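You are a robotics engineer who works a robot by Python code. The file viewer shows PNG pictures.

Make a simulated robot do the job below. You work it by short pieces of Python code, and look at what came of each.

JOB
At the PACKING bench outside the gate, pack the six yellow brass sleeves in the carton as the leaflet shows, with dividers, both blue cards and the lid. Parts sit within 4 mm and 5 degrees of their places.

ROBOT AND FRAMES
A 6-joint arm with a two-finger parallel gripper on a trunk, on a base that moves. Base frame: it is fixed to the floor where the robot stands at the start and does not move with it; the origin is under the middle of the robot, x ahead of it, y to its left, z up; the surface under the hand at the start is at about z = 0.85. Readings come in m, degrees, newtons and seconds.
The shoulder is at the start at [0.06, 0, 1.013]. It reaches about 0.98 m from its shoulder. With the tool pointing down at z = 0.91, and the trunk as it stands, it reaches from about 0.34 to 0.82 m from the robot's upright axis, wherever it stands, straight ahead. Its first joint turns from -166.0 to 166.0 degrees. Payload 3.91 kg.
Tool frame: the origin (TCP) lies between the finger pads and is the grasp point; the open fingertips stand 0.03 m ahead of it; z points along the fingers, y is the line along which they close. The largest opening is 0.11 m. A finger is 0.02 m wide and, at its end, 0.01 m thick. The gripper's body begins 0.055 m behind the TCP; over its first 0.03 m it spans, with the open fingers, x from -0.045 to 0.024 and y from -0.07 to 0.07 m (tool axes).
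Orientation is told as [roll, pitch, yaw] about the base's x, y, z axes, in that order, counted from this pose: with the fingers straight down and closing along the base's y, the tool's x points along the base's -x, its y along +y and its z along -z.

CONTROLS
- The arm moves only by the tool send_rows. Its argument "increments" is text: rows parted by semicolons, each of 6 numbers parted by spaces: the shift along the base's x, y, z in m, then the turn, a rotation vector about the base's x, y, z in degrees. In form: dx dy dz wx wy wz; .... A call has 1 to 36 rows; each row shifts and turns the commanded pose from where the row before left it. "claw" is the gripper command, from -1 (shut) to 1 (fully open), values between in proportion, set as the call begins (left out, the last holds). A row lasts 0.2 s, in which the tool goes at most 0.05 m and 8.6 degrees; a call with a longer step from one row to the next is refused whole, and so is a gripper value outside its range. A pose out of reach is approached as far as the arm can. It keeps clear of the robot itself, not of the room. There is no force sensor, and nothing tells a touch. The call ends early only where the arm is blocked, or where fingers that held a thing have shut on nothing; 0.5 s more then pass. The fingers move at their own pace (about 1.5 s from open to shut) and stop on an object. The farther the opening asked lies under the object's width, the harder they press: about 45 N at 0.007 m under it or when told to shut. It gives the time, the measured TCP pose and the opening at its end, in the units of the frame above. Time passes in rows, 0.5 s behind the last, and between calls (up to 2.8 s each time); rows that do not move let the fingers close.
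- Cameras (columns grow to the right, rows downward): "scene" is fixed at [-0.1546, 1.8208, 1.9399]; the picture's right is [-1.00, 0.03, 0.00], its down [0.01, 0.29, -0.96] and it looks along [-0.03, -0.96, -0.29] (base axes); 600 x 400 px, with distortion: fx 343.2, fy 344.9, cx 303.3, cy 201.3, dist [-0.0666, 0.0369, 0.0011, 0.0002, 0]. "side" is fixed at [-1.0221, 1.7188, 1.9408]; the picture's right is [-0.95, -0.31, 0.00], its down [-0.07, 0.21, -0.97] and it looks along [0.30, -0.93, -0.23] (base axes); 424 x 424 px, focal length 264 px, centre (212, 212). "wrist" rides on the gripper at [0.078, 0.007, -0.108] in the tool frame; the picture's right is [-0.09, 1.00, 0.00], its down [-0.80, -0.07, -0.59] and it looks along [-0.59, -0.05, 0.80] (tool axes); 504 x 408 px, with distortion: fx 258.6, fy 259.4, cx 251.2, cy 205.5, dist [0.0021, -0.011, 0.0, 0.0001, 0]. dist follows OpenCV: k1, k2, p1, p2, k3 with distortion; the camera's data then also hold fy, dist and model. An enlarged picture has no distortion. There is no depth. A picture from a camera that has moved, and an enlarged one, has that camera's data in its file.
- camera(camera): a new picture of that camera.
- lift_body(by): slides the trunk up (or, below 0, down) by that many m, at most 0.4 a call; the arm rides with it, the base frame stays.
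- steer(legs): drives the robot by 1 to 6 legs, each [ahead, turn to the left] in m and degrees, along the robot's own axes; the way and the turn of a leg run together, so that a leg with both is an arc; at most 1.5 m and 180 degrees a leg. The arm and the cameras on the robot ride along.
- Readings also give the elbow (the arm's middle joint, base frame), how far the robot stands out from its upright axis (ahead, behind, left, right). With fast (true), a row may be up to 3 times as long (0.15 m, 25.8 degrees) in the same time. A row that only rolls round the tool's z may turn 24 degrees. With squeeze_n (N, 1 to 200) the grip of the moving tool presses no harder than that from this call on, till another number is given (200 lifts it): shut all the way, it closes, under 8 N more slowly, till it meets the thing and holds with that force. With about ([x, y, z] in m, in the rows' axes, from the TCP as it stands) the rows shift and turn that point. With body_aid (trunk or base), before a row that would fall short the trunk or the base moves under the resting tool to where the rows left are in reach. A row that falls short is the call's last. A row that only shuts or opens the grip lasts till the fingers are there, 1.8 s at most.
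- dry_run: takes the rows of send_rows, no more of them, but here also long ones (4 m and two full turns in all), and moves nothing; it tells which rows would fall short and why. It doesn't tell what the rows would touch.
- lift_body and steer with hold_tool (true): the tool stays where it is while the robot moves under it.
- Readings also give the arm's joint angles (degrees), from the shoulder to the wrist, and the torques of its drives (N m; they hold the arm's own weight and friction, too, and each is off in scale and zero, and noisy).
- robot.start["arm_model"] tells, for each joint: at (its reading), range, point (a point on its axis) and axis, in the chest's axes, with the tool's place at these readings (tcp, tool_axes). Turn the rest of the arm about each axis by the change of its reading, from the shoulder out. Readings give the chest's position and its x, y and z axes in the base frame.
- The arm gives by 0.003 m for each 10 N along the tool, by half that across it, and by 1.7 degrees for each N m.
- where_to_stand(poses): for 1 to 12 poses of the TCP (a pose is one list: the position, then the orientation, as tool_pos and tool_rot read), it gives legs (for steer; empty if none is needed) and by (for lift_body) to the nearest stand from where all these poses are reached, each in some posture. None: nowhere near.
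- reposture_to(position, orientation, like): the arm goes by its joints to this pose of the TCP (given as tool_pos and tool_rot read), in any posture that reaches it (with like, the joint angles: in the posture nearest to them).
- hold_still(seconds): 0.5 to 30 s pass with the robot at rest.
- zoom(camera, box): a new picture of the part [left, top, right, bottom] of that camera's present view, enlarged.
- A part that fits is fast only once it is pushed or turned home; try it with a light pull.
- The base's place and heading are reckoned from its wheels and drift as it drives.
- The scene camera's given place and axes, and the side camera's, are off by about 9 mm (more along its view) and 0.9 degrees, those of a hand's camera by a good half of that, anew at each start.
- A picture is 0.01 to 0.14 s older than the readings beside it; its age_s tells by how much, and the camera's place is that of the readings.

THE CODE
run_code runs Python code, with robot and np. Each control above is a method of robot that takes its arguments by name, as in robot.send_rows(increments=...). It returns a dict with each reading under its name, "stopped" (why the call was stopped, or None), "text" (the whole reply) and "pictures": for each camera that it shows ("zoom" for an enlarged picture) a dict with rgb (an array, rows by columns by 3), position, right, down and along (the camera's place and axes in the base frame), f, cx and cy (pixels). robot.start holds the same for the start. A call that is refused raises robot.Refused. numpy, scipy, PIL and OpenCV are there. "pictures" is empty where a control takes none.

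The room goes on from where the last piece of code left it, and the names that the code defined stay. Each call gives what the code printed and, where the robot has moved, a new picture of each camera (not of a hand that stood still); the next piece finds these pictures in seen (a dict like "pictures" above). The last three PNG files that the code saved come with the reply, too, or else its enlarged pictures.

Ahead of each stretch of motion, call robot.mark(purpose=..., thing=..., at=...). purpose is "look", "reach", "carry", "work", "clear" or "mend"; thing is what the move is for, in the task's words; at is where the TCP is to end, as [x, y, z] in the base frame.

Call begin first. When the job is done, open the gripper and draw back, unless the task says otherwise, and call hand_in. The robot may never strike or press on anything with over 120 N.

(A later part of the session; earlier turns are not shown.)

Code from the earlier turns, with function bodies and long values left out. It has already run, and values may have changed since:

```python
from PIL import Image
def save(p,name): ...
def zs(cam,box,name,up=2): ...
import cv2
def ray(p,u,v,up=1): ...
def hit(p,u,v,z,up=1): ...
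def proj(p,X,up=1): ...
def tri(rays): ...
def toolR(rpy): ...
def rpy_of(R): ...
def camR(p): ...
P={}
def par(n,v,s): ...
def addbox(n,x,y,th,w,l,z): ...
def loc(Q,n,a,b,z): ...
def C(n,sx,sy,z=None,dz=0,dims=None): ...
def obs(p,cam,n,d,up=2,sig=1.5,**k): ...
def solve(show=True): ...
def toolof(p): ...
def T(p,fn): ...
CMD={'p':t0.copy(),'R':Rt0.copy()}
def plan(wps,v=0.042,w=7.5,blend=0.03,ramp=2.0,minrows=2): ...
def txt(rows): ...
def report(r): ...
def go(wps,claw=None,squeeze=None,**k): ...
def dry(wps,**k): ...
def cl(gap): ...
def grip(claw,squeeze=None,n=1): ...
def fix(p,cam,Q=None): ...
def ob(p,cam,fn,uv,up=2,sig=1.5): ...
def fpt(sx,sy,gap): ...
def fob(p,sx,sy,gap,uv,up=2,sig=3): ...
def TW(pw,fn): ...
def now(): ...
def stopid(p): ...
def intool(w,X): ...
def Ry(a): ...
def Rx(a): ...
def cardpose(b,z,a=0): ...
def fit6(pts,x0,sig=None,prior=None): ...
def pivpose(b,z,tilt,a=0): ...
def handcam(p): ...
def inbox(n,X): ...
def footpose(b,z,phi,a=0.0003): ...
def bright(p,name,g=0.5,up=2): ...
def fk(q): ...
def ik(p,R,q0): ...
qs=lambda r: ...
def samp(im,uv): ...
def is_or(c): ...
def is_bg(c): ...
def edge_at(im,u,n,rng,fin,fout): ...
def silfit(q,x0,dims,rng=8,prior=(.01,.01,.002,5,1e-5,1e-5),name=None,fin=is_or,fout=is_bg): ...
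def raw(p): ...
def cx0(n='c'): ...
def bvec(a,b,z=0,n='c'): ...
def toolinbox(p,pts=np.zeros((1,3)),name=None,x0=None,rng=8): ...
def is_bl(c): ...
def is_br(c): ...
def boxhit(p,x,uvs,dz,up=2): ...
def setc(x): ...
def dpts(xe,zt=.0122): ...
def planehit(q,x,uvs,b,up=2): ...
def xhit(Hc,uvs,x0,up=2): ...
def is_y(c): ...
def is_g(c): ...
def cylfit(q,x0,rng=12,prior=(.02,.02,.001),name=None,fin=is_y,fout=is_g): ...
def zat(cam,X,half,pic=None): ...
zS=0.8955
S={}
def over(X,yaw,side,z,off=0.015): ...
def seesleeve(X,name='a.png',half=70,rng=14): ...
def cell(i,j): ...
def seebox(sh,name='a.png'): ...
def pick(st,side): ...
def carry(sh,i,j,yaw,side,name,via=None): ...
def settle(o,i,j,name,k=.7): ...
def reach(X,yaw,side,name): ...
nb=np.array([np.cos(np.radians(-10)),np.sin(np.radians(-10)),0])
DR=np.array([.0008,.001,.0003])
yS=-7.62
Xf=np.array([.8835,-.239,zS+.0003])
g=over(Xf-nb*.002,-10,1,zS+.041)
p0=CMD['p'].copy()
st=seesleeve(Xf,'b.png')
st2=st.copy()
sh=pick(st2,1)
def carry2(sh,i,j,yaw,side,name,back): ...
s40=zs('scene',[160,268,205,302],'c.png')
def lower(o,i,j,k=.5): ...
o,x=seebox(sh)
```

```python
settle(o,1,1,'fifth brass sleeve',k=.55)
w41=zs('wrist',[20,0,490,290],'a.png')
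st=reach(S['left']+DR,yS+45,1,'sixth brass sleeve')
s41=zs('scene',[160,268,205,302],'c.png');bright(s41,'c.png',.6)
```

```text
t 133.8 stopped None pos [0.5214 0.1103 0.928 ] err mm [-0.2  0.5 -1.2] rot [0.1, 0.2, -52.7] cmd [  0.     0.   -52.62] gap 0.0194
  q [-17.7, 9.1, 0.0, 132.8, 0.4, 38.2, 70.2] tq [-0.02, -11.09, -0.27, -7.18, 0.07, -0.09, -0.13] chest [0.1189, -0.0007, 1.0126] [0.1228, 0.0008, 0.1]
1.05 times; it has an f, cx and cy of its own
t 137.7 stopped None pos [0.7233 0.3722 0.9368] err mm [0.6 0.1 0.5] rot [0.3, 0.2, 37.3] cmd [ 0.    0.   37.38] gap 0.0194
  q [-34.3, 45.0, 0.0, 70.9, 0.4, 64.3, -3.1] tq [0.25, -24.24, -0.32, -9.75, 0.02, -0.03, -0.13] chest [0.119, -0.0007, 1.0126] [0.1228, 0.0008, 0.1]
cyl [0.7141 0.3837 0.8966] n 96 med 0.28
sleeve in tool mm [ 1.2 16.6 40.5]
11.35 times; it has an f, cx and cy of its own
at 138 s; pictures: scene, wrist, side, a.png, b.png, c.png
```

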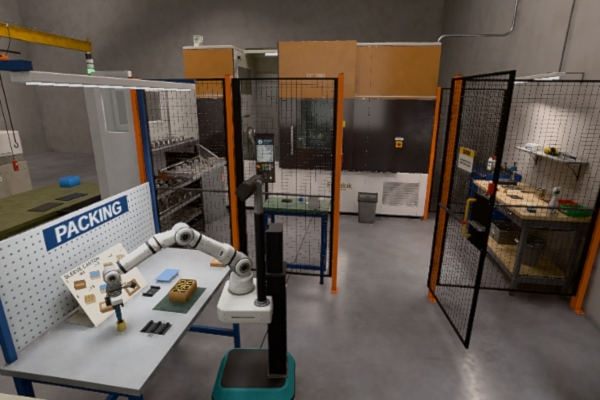

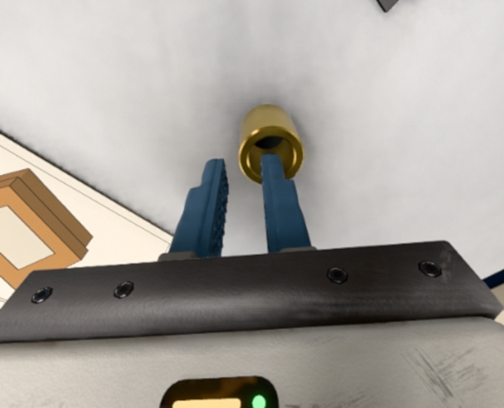

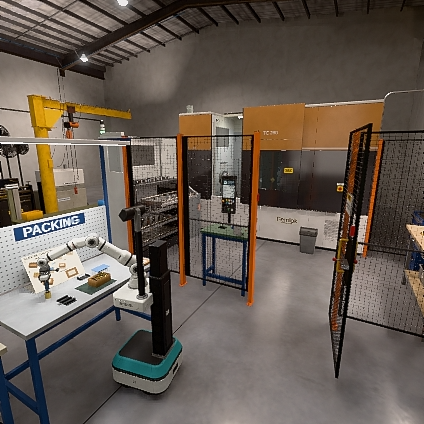

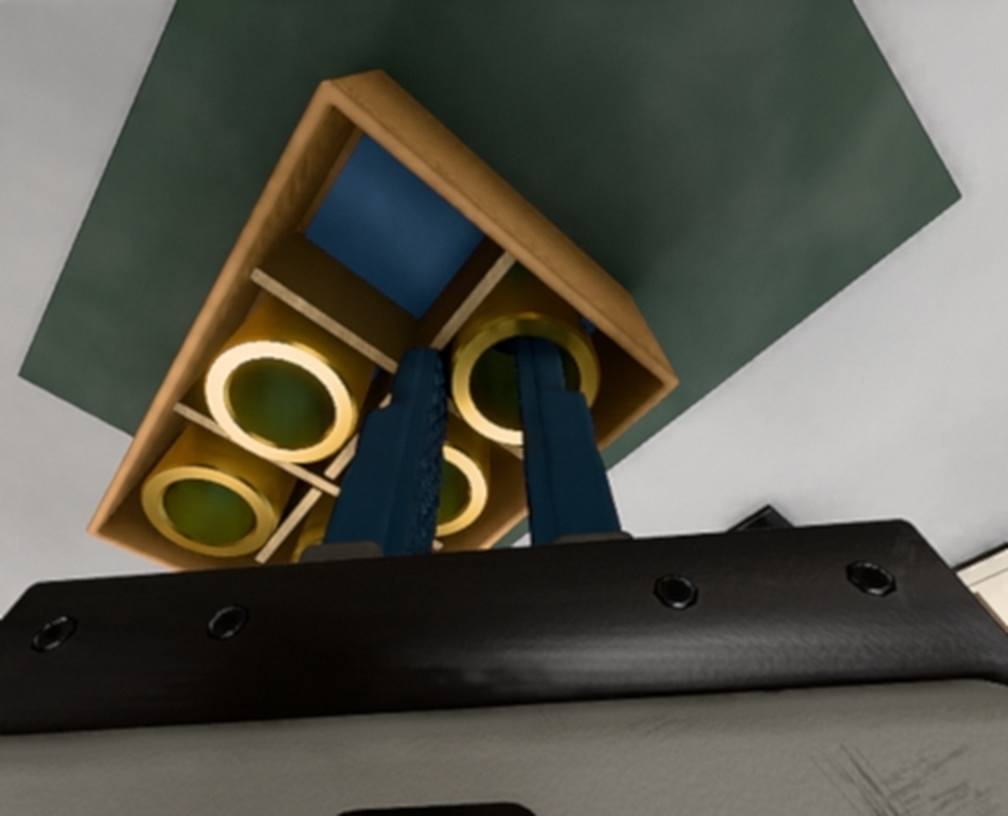

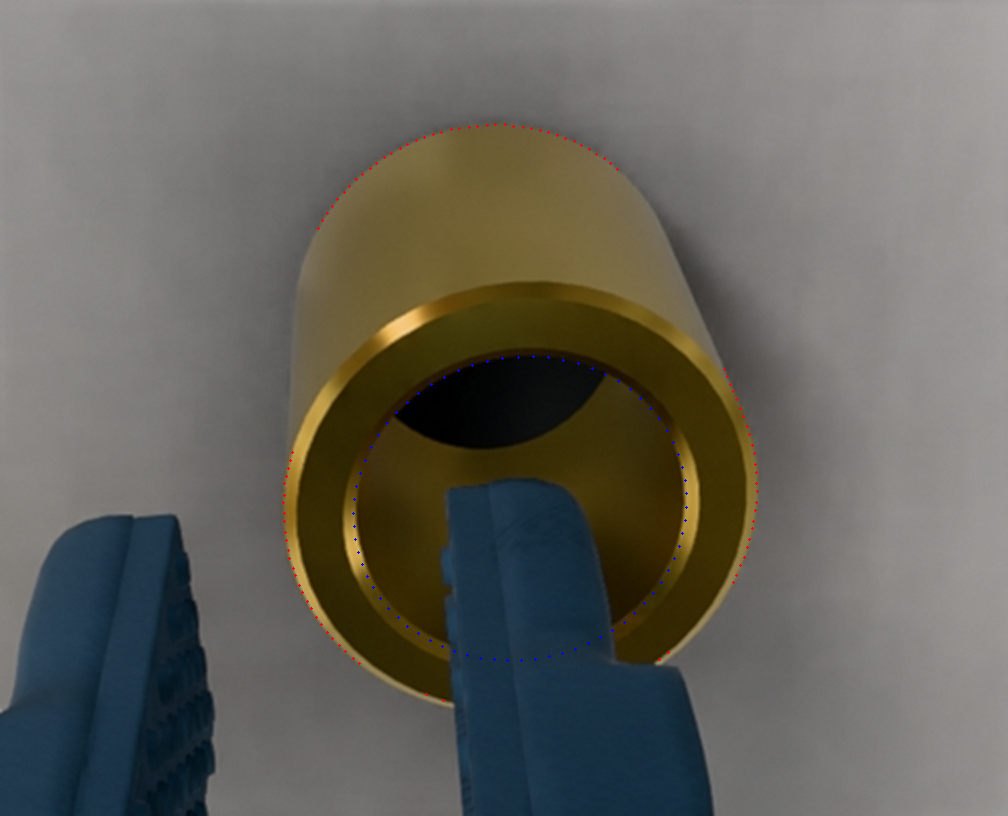

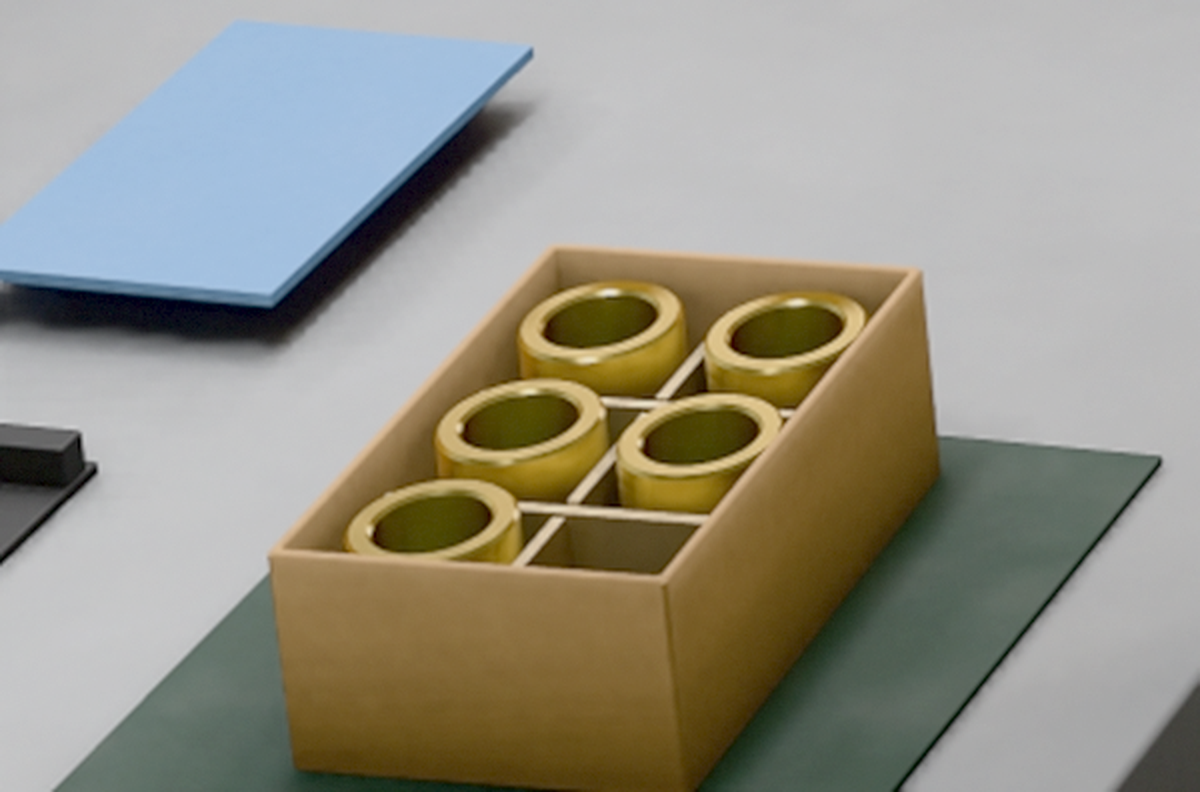

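```python
sh=pick(st,1)
o,x=carry2(sh,-1,1,yS+45,1,'sixth brass sleeve',.03)
assert np.abs(o[1,:2]-[-.02425,.0485]).max()<.003
r=lower(o,-1,1)
o,x=seebox(sh)
```

```text
t 138.7 stopped None pos [0.7197 0.3721 0.9143] err mm [-1.9 -0.3 -0.3] rot [0.3, 0.2, 37.3] cmd [ 0.    0.   37.38] gap 0.0194
  q [-34.4, 46.0, 0.0, 72.6, 0.4, 61.6, -2.9] tq [0.54, -24.32, -0.31, -9.23, 0.02, -0.12, -0.15] chest [0.119, -0.0007, 1.0126] [0.1228, 0.0008, 0.1]
t 139.5 stopped None pos [0.72   0.3722 0.9139] err mm [-1.6 -0.2 -0.7] rot [0.3, 0.2, 37.1] cmd [ 0.    0.   37.38] gap 0.0094
  q [-34.4, 46.0, 0.0, 72.6, 0.4, 61.6, -2.9] tq [-0.24, -24.82, -0.21, -9.01, -0.07, -0.04, -0.04] chest [0.119, -0.0006, 1.0126] [0.1228, 0.0008, 0.1]
cyl [0.7126 0.383  0.8957] n 103 med 0.31
in hand [0.    0.015 0.019]
16 every row is in reach
t 142.9 stopped None pos [0.4933 0.1124 0.9845] err mm [-1.8 -0.5 -1. ] rot [0.3, 0.2, 37.1] cmd [ 0.    0.   37.38] gap 0.0094
  q [-19.5, -0.2, 0.0, 132.8, 0.3, 47.7, -17.8] tq [0.43, -8.78, -0.21, -8.66, 0.06, -0.07, -0.14] chest [0.1189, -0.0006, 1.0126] [0.1228, 0.0008, 0.1]
1.05 times; it has an f, cx and cy of its own
sil [ 0.5024  0.0721  0.9144 -7.517   0.     -0.    ] n 111 med 0.06 [(1, 0), (2, 1), (3, 2), (4, 7), (7, 3)]
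yaw rel [ 0.38  0.31 44.76] in box mm (z from rim) [[-23.3   48.36  52.9 ]
 [-23.69  48.4    7.9 ]
 [-12.83  37.79  41.99]]
t 144.9 stopped None pos [0.4934 0.1125 0.9293] err mm [-1.4 -0.5  0.1] rot [0.3, 0.1, 37.1] cmd [ 0.    0.   37.38] gap 0.0094
  q [-19.7, 6.1, 0.0, 136.8, 0.5, 37.3, -17.8] tq [0.25, -10.65, -0.33, -7.36, 0.05, -0.03, -0.09] chest [0.119, -0.0007, 1.0126] [0.1228, 0.0008, 0.1]
1.05 times; it has an f, cx and cy of its own
sil [ 0.5016  0.0727  0.913  -7.5985 -0.     -0.    ] n 84 med 0.1 [(2, 1), (3, 2), (4, 7), (7, 3)]
yaw rel [ 0.38  0.24 44.75] in box mm (z from rim) [[-24.51  48.32  -2.18]
 [-24.86  48.4  -47.18]
 [-14.04  37.75 -13.09]]
at 145 s; pictures: scene, wrist, side, a.png
```

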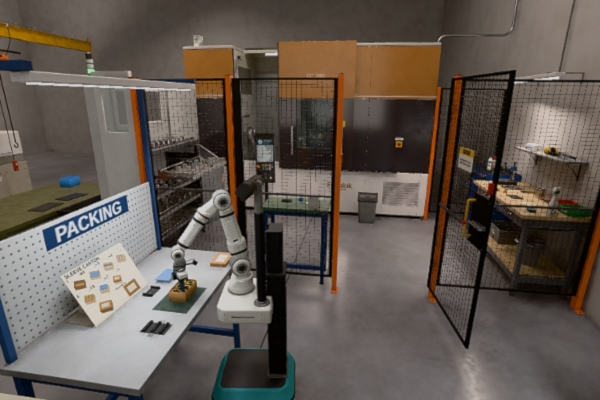

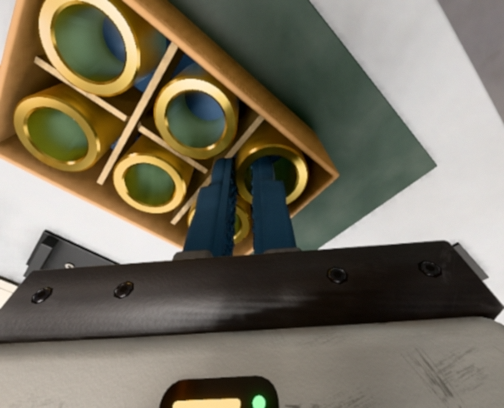

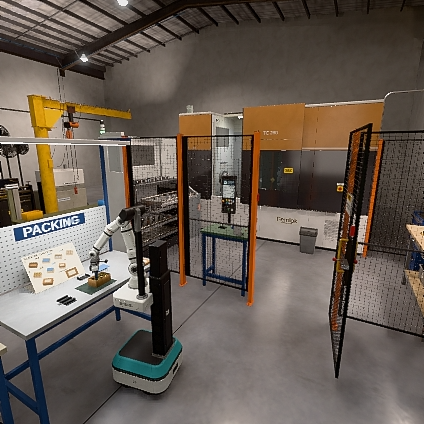

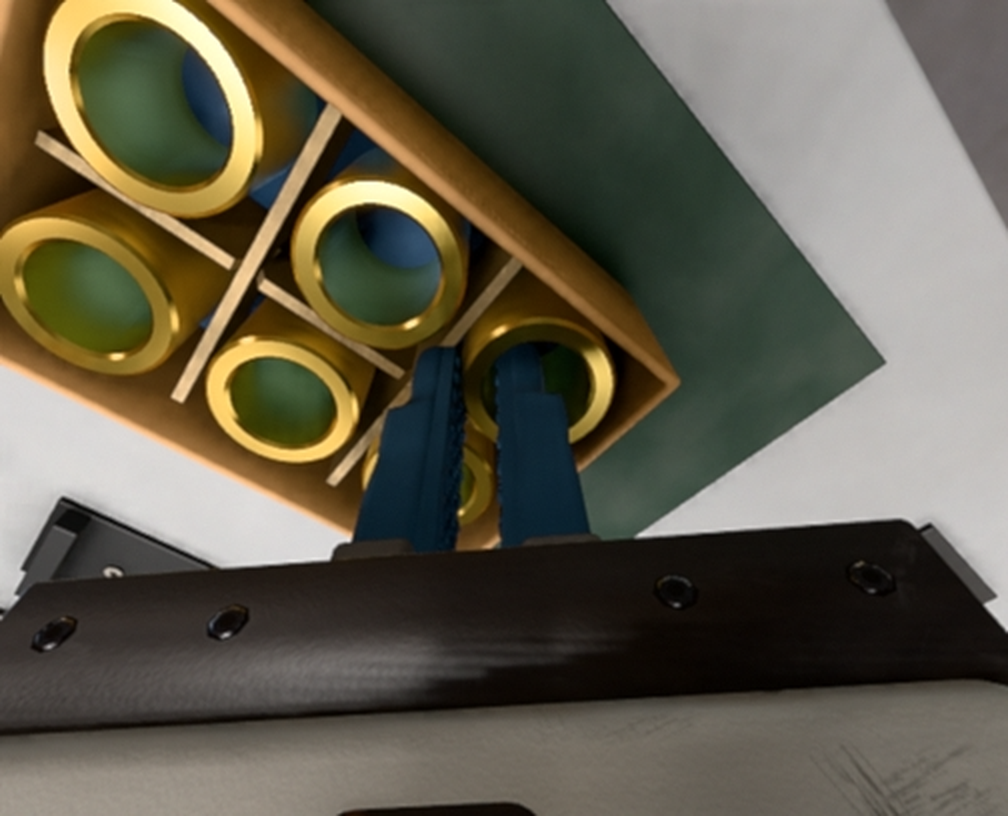

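```python
settle(o,-1,1,'sixth brass sleeve',k=.55)
p0=CMD['p'].copy()
r=go([(p0+[0,0,.04],None),(loc(P,'c',.005,-.005,.99),[0,0,50])],v=.03,blend=.012)
w42=zs('wrist',[60,0,420,290],'a.png'); o,x=toolinbox(w42)
s42=zs('scene',[163,274,203,302],'c.png');bright(s42,'c.png',.6)
def topview(q,x,dz,name,sc=7):
    a,b=np.meshgrid(np.arange(-55*sc,55*sc)/sc/1000,np.arange(-80*sc,80*sc)/sc/1000,indexing='ij')
    c,s=np.cos(np.radians(x[3])),np.sin(np.radians(x[3])); X=np.c_[(x[0]+c*a-s*b).ravel(),(x[1]+s*a+c*b).ravel(),np.full(a.size,x[2]+dz)]
    uv=proj(q,X).reshape(*a.shape,2).astype(np.float32); im=cv2.remap(q['rgb'],uv[...,0],uv[...,1],cv2.INTER_CUBIC)
    for i in(-1,1):
        for j in(-1,0,1):
            cv2.circle(im,(int((80+48.5*j)*sc),int((55+24.25*i)*sc)),20*sc,(255,0,0),1)
    cv2.rectangle(im,(int(5.75*sc),5*sc),(int(154.25*sc),105*sc),(255,0,0),1)
    Image.fromarray(im).save(name)
topview(raw(w42),x,-.0085,'b.png')
```

```text
t 145.7 stopped None pos [0.4935 0.1126 0.9292] err mm [-1.3 -0.4  0. ] rot [0.3, 0.1, 37.1] cmd [ 0.    0.   37.38] gap 0.0194
  q [-19.7, 6.2, 0.0, 136.8, 0.4, 37.3, -17.7] tq [0.15, -10.36, -0.32, -6.74, -0.01, 0.07, -0.09] chest [0.1189, -0.0007, 1.0126] [0.1229, 0.0008, 0.1]
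t 147.4 stopped None pos [0.5072 0.0698 0.9887] err mm [-0.7  1.9 -1.3] rot [0.3, 0.1, 49.8] cmd [ 0.  0. 50.] gap 0.0194
  q [-12.0, -0.5, 0.0, 132.3, 0.2, 48.4, -37.8] tq [-0.3, -8.23, -0.46, -8.06, -0.09, -0.11, -0.07] chest [0.1189, -0.0006, 1.0126] [0.1228, 0.0008, 0.1]
1.38 times; it has an f, cx and cy of its own
sil [ 0.5027  0.0722  0.9135 -7.592  -0.      0.    ] n 151 med 0.05 [(0, 3), (1, 0), (2, 1), (3, 2)]
yaw rel [ 0.32  0.16 57.36] in box mm (z from rim) [[ 5.4  -2.17 76.26]]
13.78 times; it has an f, cx and cy of its own
at 147 s; pictures: scene, wrist, side, a.png, c.png, b.png
```

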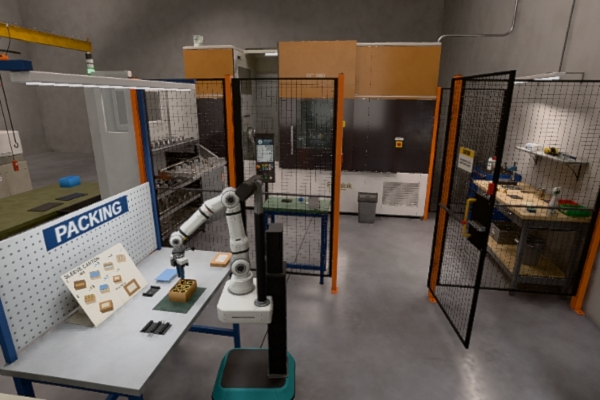

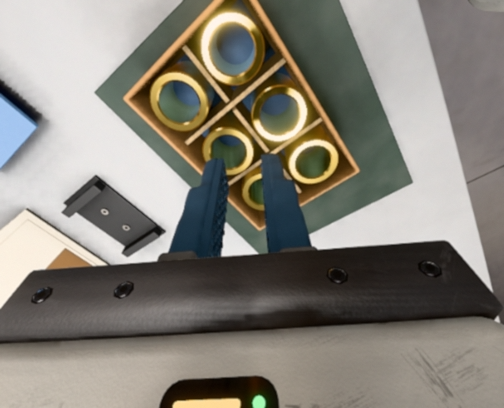

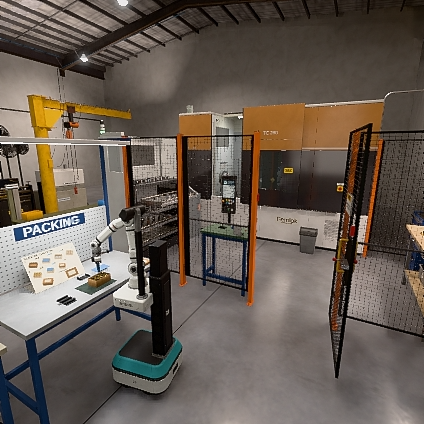

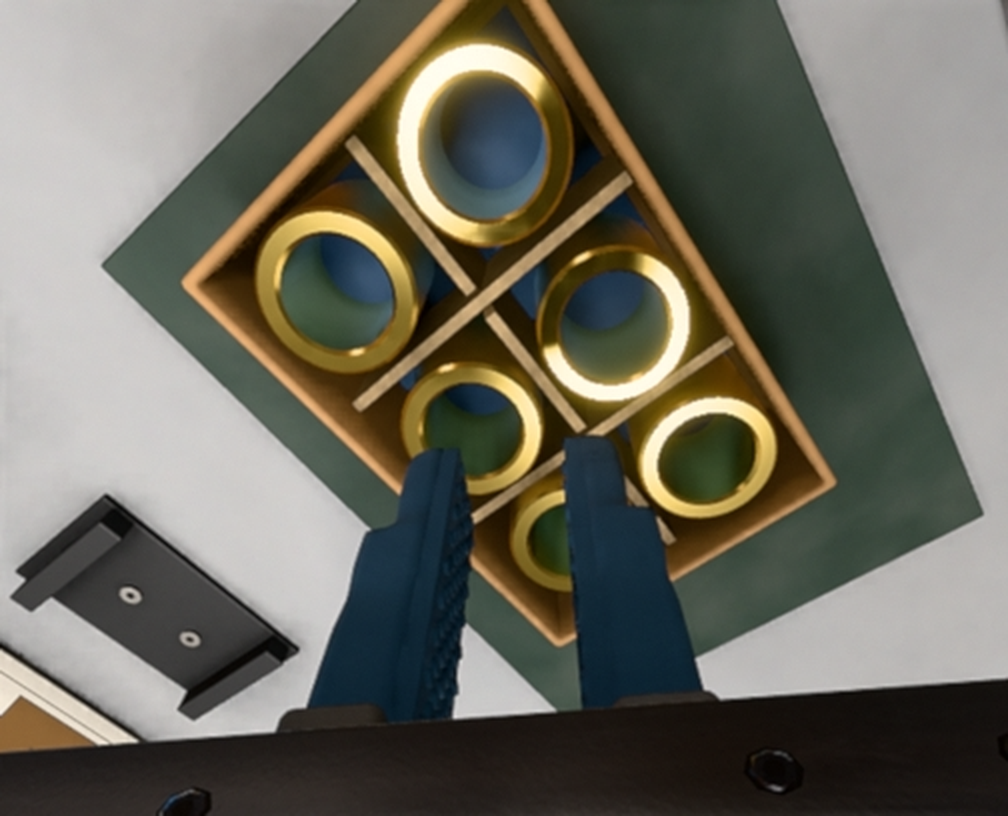

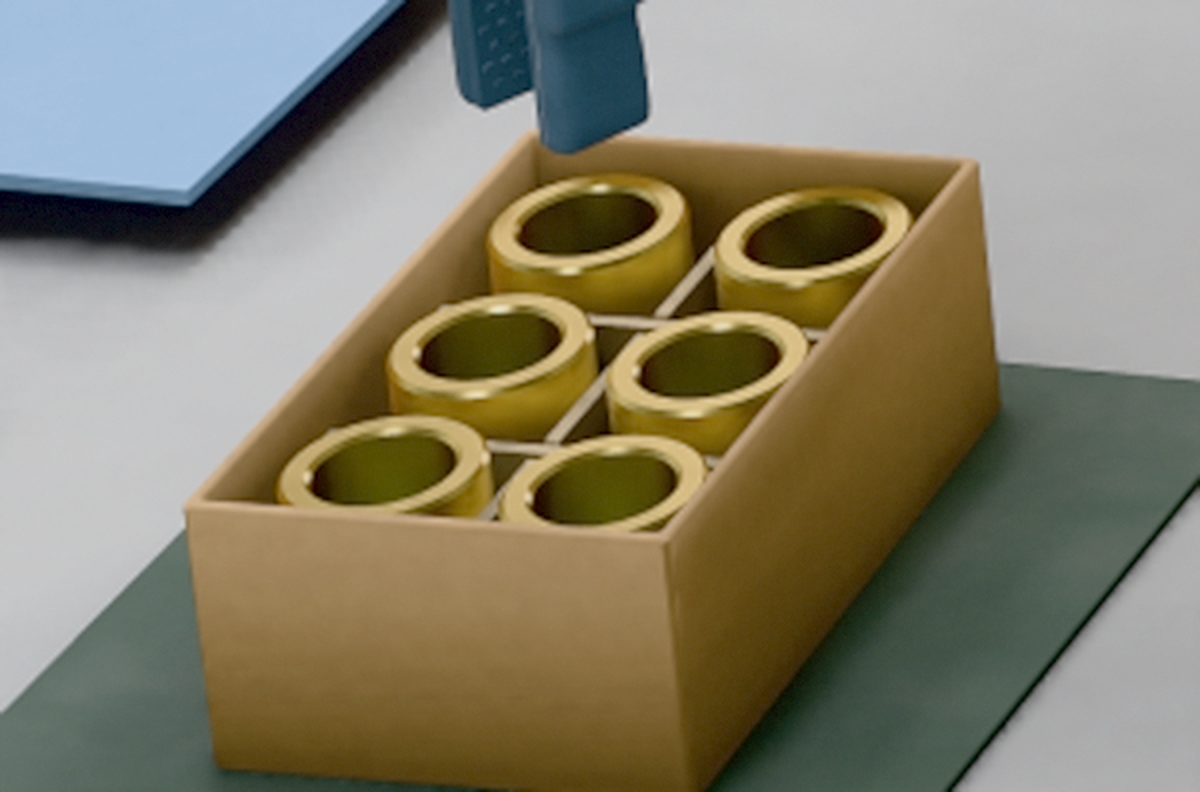

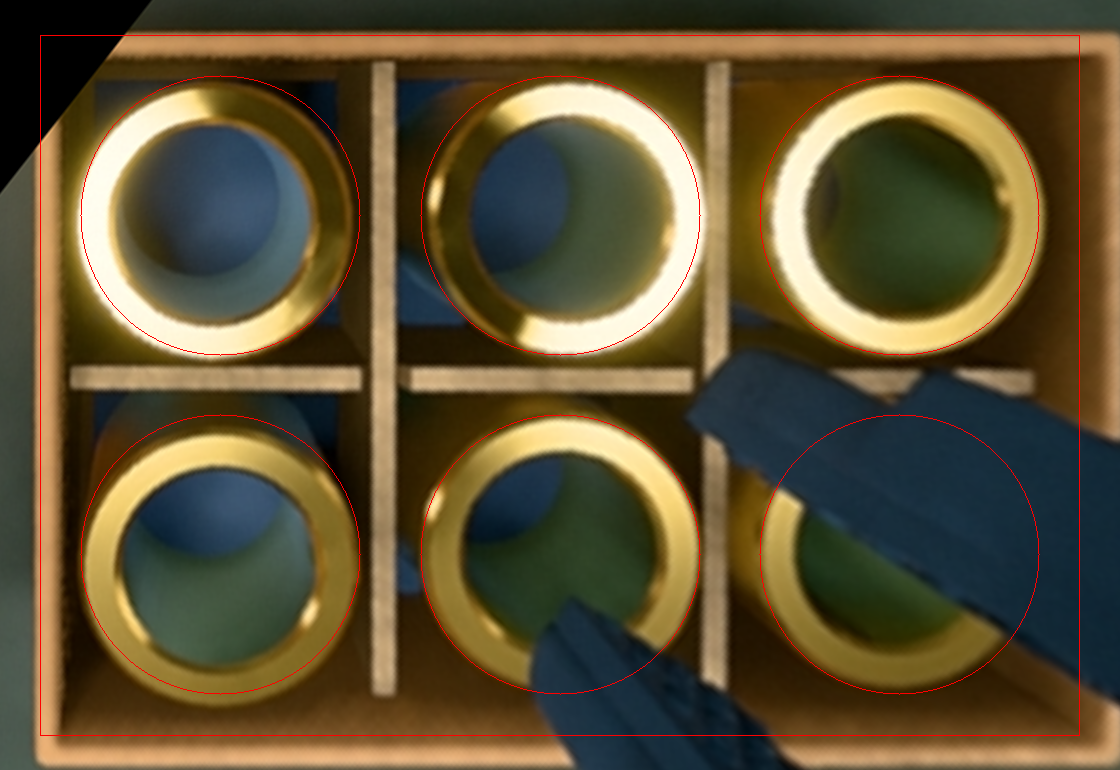

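```python
g=loc(P,'B',0,0,.8955)+DR*[1,1,0]
robot.mark(purpose='reach',thing='second blue card',at=g.tolist())
r=go([(g+[0,0,.06],[0,0,80]),(g,None)],claw=1,v=.04,blend=.025,ramp=3)
w43=zs('wrist',[60,0,440,290],'a.png')
def cardintool(p,x0,name='b.png',fout=is_g,rng=12):
    q=raw(p); y=silfit(q,x0,(.091,.1395,.003),fin=is_bl,fout=fout,rng=rng,name=name,prior=(.01,.01,.003,5,1e-5,1e-5)); c=(y[:3]-q['tp'])@q['tR']; print('card in tool',np.round(c*1000,2),'yaw',np.round(rpy_of(q['tR'])-[0,0,y[3]],2)); return c
cb=cardintool(w43,[g[0],g[1],.87,-10])
```

```text
t 150.2 stopped None pos [ 0.6683 -0.1339  0.8958] err mm [-2.  -1.1  0.3] rot [0.2, 0.1, 80.1] cmd [ 0.  0. 80.] gap 0.1095
  q [15.3, 28.8, 0.0, 107.9, 0.0, 43.5, -95.4] tq [0.33, -18.49, -0.33, -7.4, -0.01, -0.12, -0.14] chest [0.119, -0.0007, 1.0126] [0.1229, 0.0008, 0.1]
1.31 times; it has an f, cx and cy of its own
sil [ 0.6698 -0.1331  0.8691 -9.7965 -0.      0.    ] n 215 med 0.13 [(0, 3), (2, 1), (5, 4)]
card in tool [-1.23 -0.66 27.83] yaw [ 0.21  0.02 89.98]
at 150 s; pictures: scene, wrist, side, a.png, b.png
```

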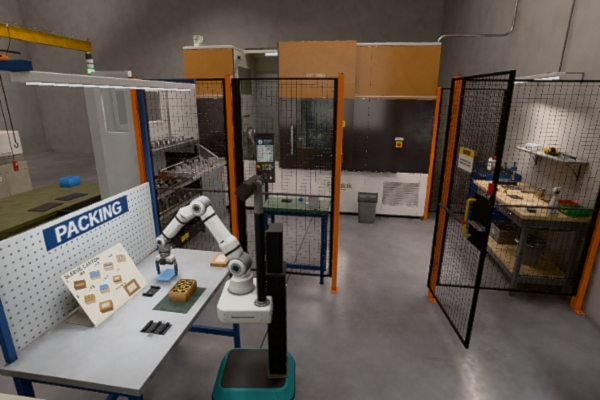

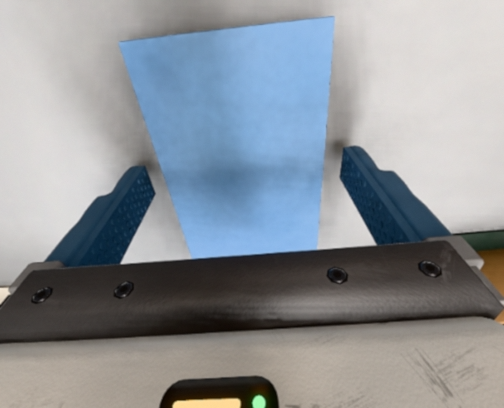

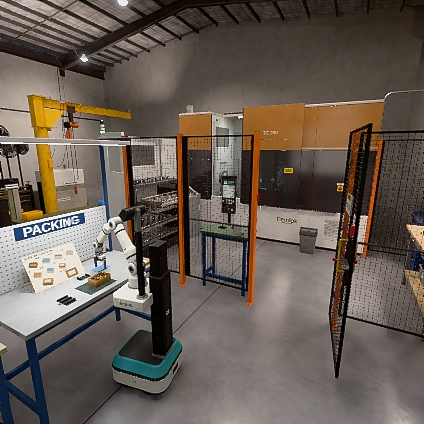

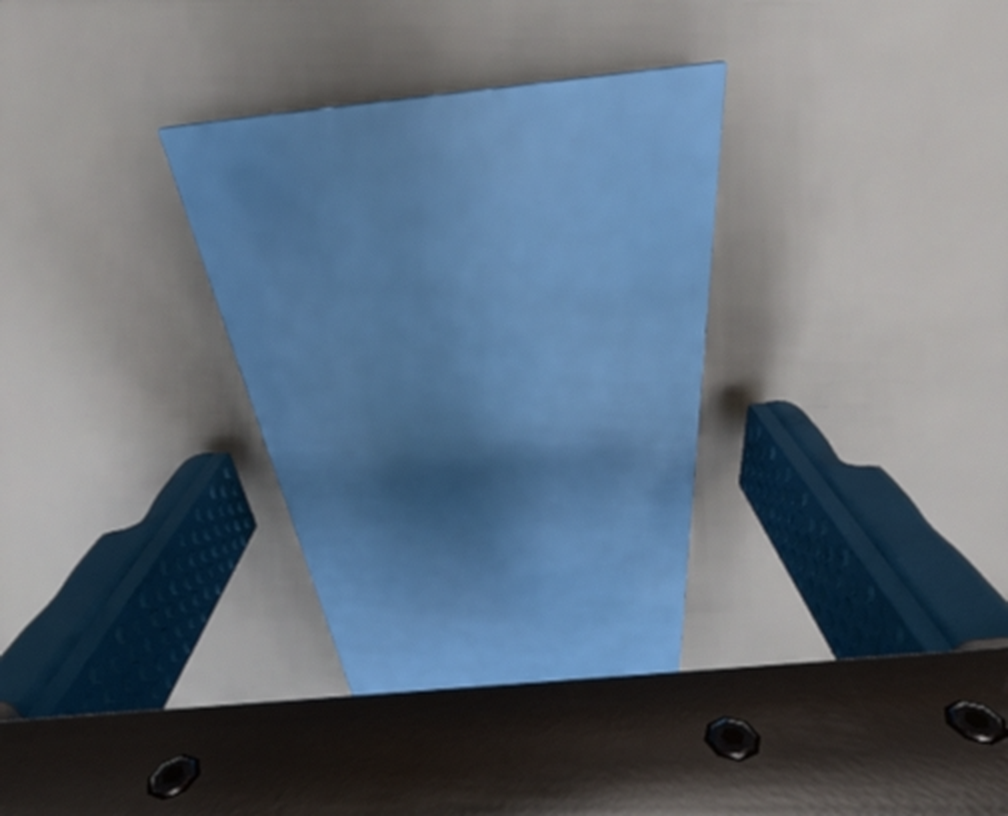

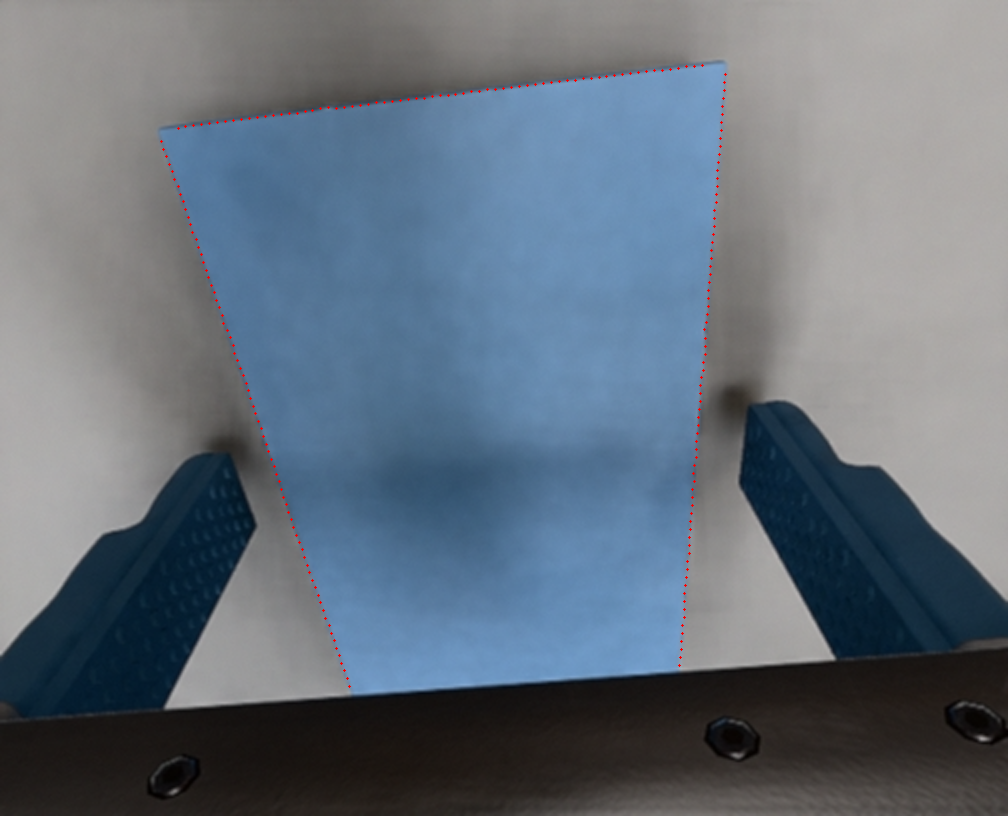

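```python
r=go([(CMD['p']+[.0004,.0005,-.0043],None)],minrows=2,ramp=1)
r=grip(-1,squeeze=35)
assert .087<r['finger_gap']<.092
robot.mark(purpose='carry',thing='second blue card',at=loc(P,'c',0,0,.945).tolist())
r=go([(CMD['p']+[0,0,.03],None)],v=.02)
w44=zs('wrist',[60,0,440,290],'a.png'); q=raw(w44); c0=q['tp']+q['tR']@[0,0,.0235]
cb=cardintool(w44,[*c0,-10]); d44=zs('side',[72,250,116,294],'c.png')
```

```text
t 150.8 stopped None pos [ 0.6695 -0.1323  0.8925] err mm [-1.2  0.   1.3] rot [0.2, 0.1, 80.1] cmd [ 0.  0. 80.] gap 0.1095
  q [15.2, 29.2, 0.0, 108.0, 0.0, 43.0, -95.2] tq [-0.09, -18.55, -0.3, -7.49, -0.01, -0.09, -0.08] chest [0.1191, -0.0007, 1.0126] [0.1229, 0.0008, 0.1]
t 152.2 stopped None pos [ 0.67   -0.1322  0.8924] err mm [-0.7  0.1  1.2] rot [0.2, 0.1, 80.1] cmd [ 0.  0. 80.] gap 0.09
  q [15.2, 29.3, 0.0, 107.9, 0.0, 43.0, -95.1] tq [-0.2, -18.37, -0.38, -7.66, -0.05, -0.13, -0.07] chest [0.119, -0.0007, 1.0126] [0.1228, 0.0008, 0.1]
t 153.4 stopped None pos [ 0.6708 -0.133   0.9202] err mm [ 0.1 -0.7 -1. ] rot [0.2, 0.1, 80.1] cmd [ 0.  0. 80.] gap 0.09
  q [15.1, 26.9, 0.0, 106.6, 0.0, 46.7, -95.1] tq [0.19, -18.84, -0.34, -7.87, -0.01, 0.04, -0.14] chest [0.1191, -0.0007, 1.0126] [0.1229, 0.0008, 0.1]
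1.31 times; it has an f, cx and cy of its own
sil [ 0.6708 -0.1325  0.8986 -9.8709  0.      0.    ] n 198 med 0.15 [(0, 3), (2, 1), (5, 4)]
card in tool [ 0.23 -0.12 23.07] yaw [ 0.27  0.14 90.  ]
9.64 times; it has an f, cx and cy of its own
at 153 s; pictures: scene, wrist, side, a.png, b.png, c.png
```

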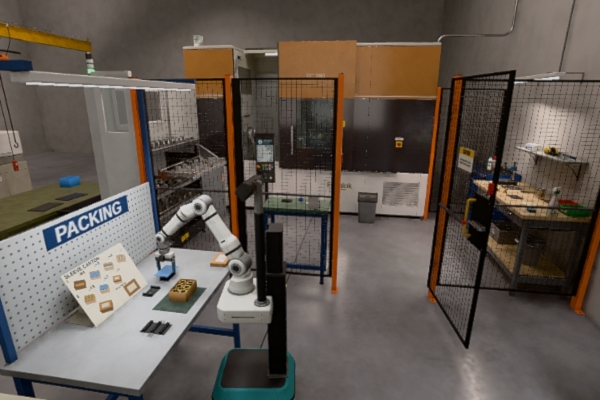

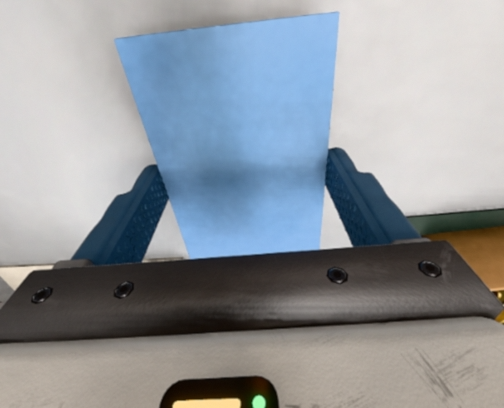

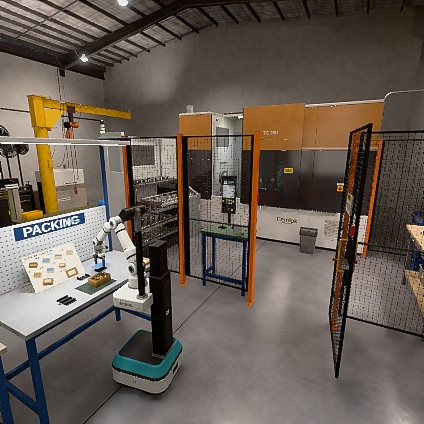

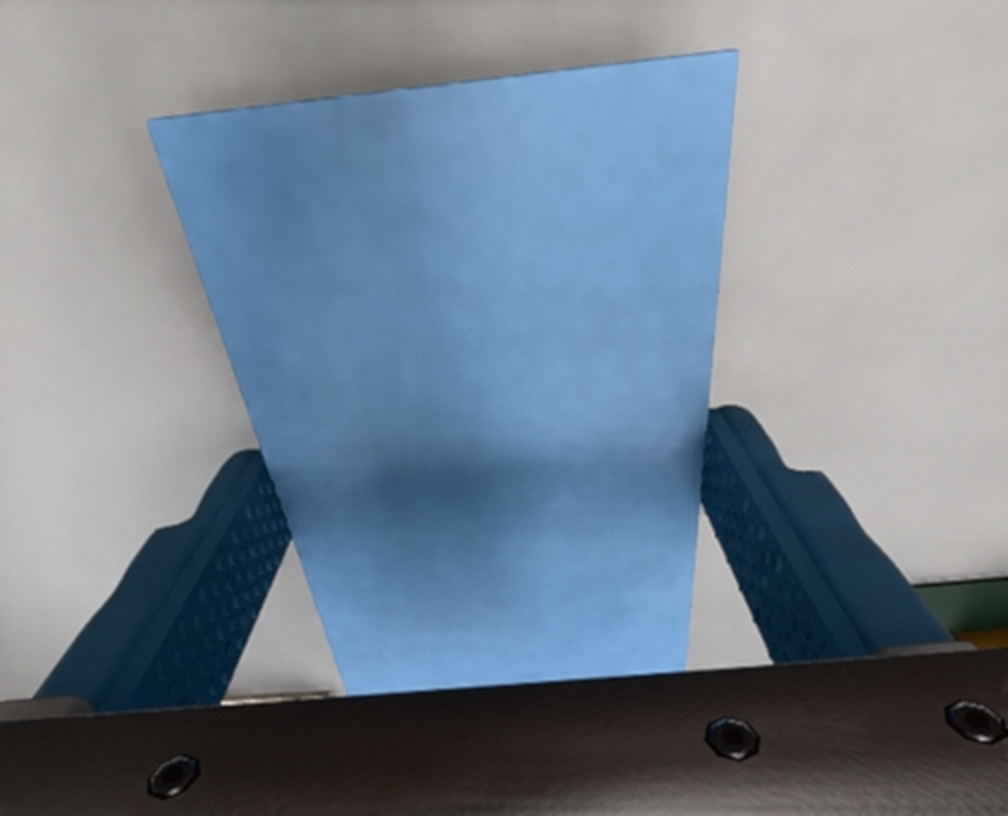

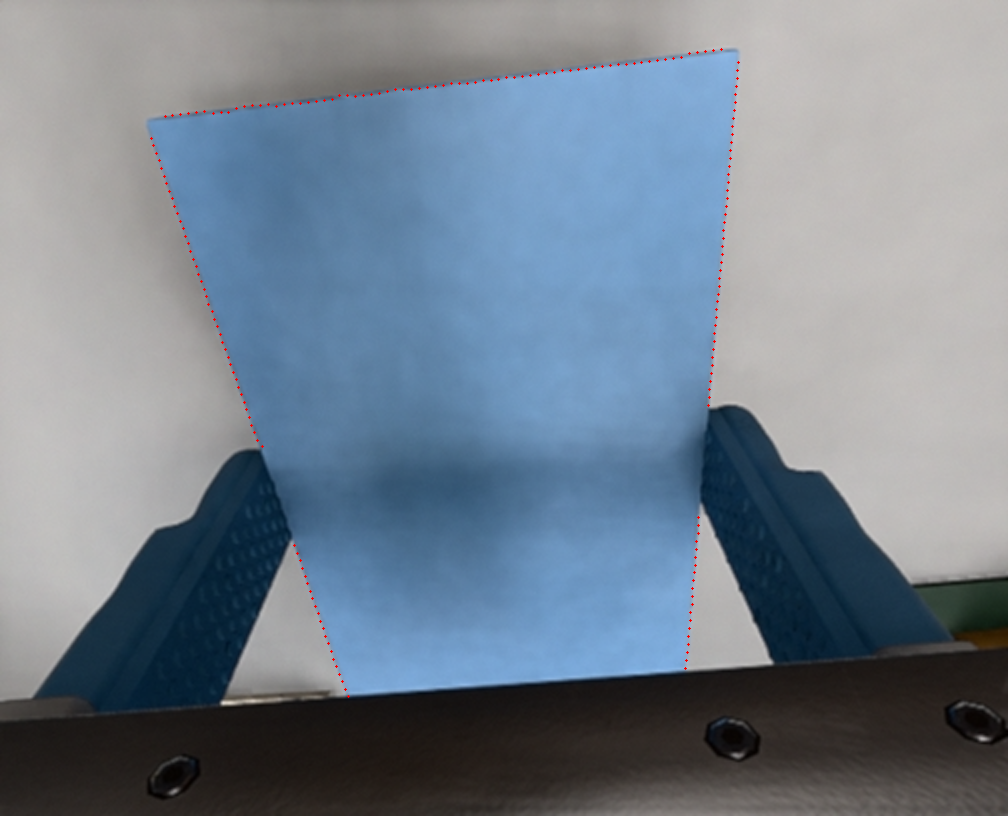

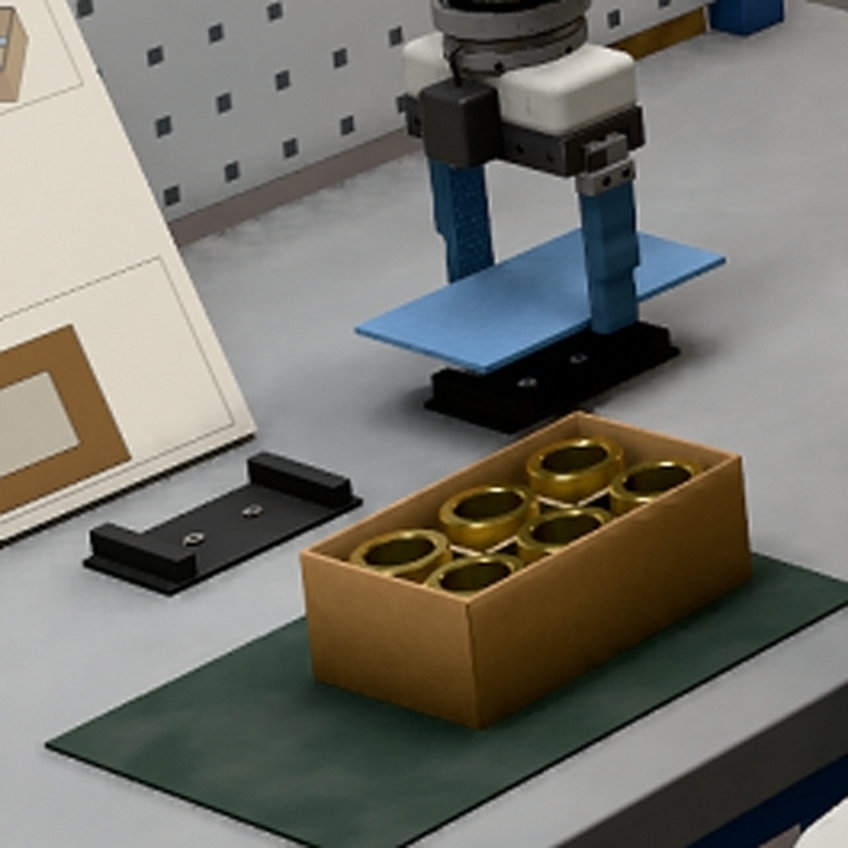

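```python
yC=yS+90
h=loc(P,'c',-.0004,-.0003,.948)
p0=CMD['p'].copy()
r=go([(p0+[-.02,.025,.045],None),(h+[0,0,.025],[-.2,-.1,yC]),(h,None)],v=.032,blend=.025,ramp=3)
w45=zs('wrist',[60,0,440,290],'a.png')
CBp=[cb,cb+[.06975,.0455,.003],cb+[.06975,-.0455,.003],cb+[-.06975,.0455,.003],cb+[-.06975,-.0455,.003],[0,0,.0298]]
o,x=toolinbox(w45,CBp,'b.png'); s45=zs('scene',[163,270,207,302],'c.png')
```

```text
t 156.4 stopped None pos [0.5024 0.0752 0.9474] err mm [-0.8  1.9 -0.6] rot [0.1, 0.1, 82.3] cmd [-0.2  -0.1  82.38] gap 0.09
  q [-13.1, 3.3, 0.0, 136.1, -0.1, 40.6, -69.2] tq [-0.25, -9.86, -0.29, -7.42, -0.07, -0.05, -0.09] chest [0.119, -0.0007, 1.0126] [0.1228, 0.0008, 0.1]
1.31 times; it has an f, cx and cy of its own
sil [ 0.5017  0.0728  0.913  -7.4625  0.      0.    ] n 69 med 0.05 [(0, 3), (1, 0), (2, 1)]
yaw rel [ 0.03  0.08 89.95] in box mm (z from rim) [[ -0.33   1.55  12.28]
 [-45.88 -68.17   9.41]
 [ 45.12 -68.24   9.36]
 [-45.77  71.33   9.2 ]
 [ 45.23  71.26   9.15]
 [ -0.45   1.77   5.55]]
12.08 times; it has an f, cx and cy of its own
at 156 s; pictures: scene, wrist, side, a.png, b.png, c.png
```

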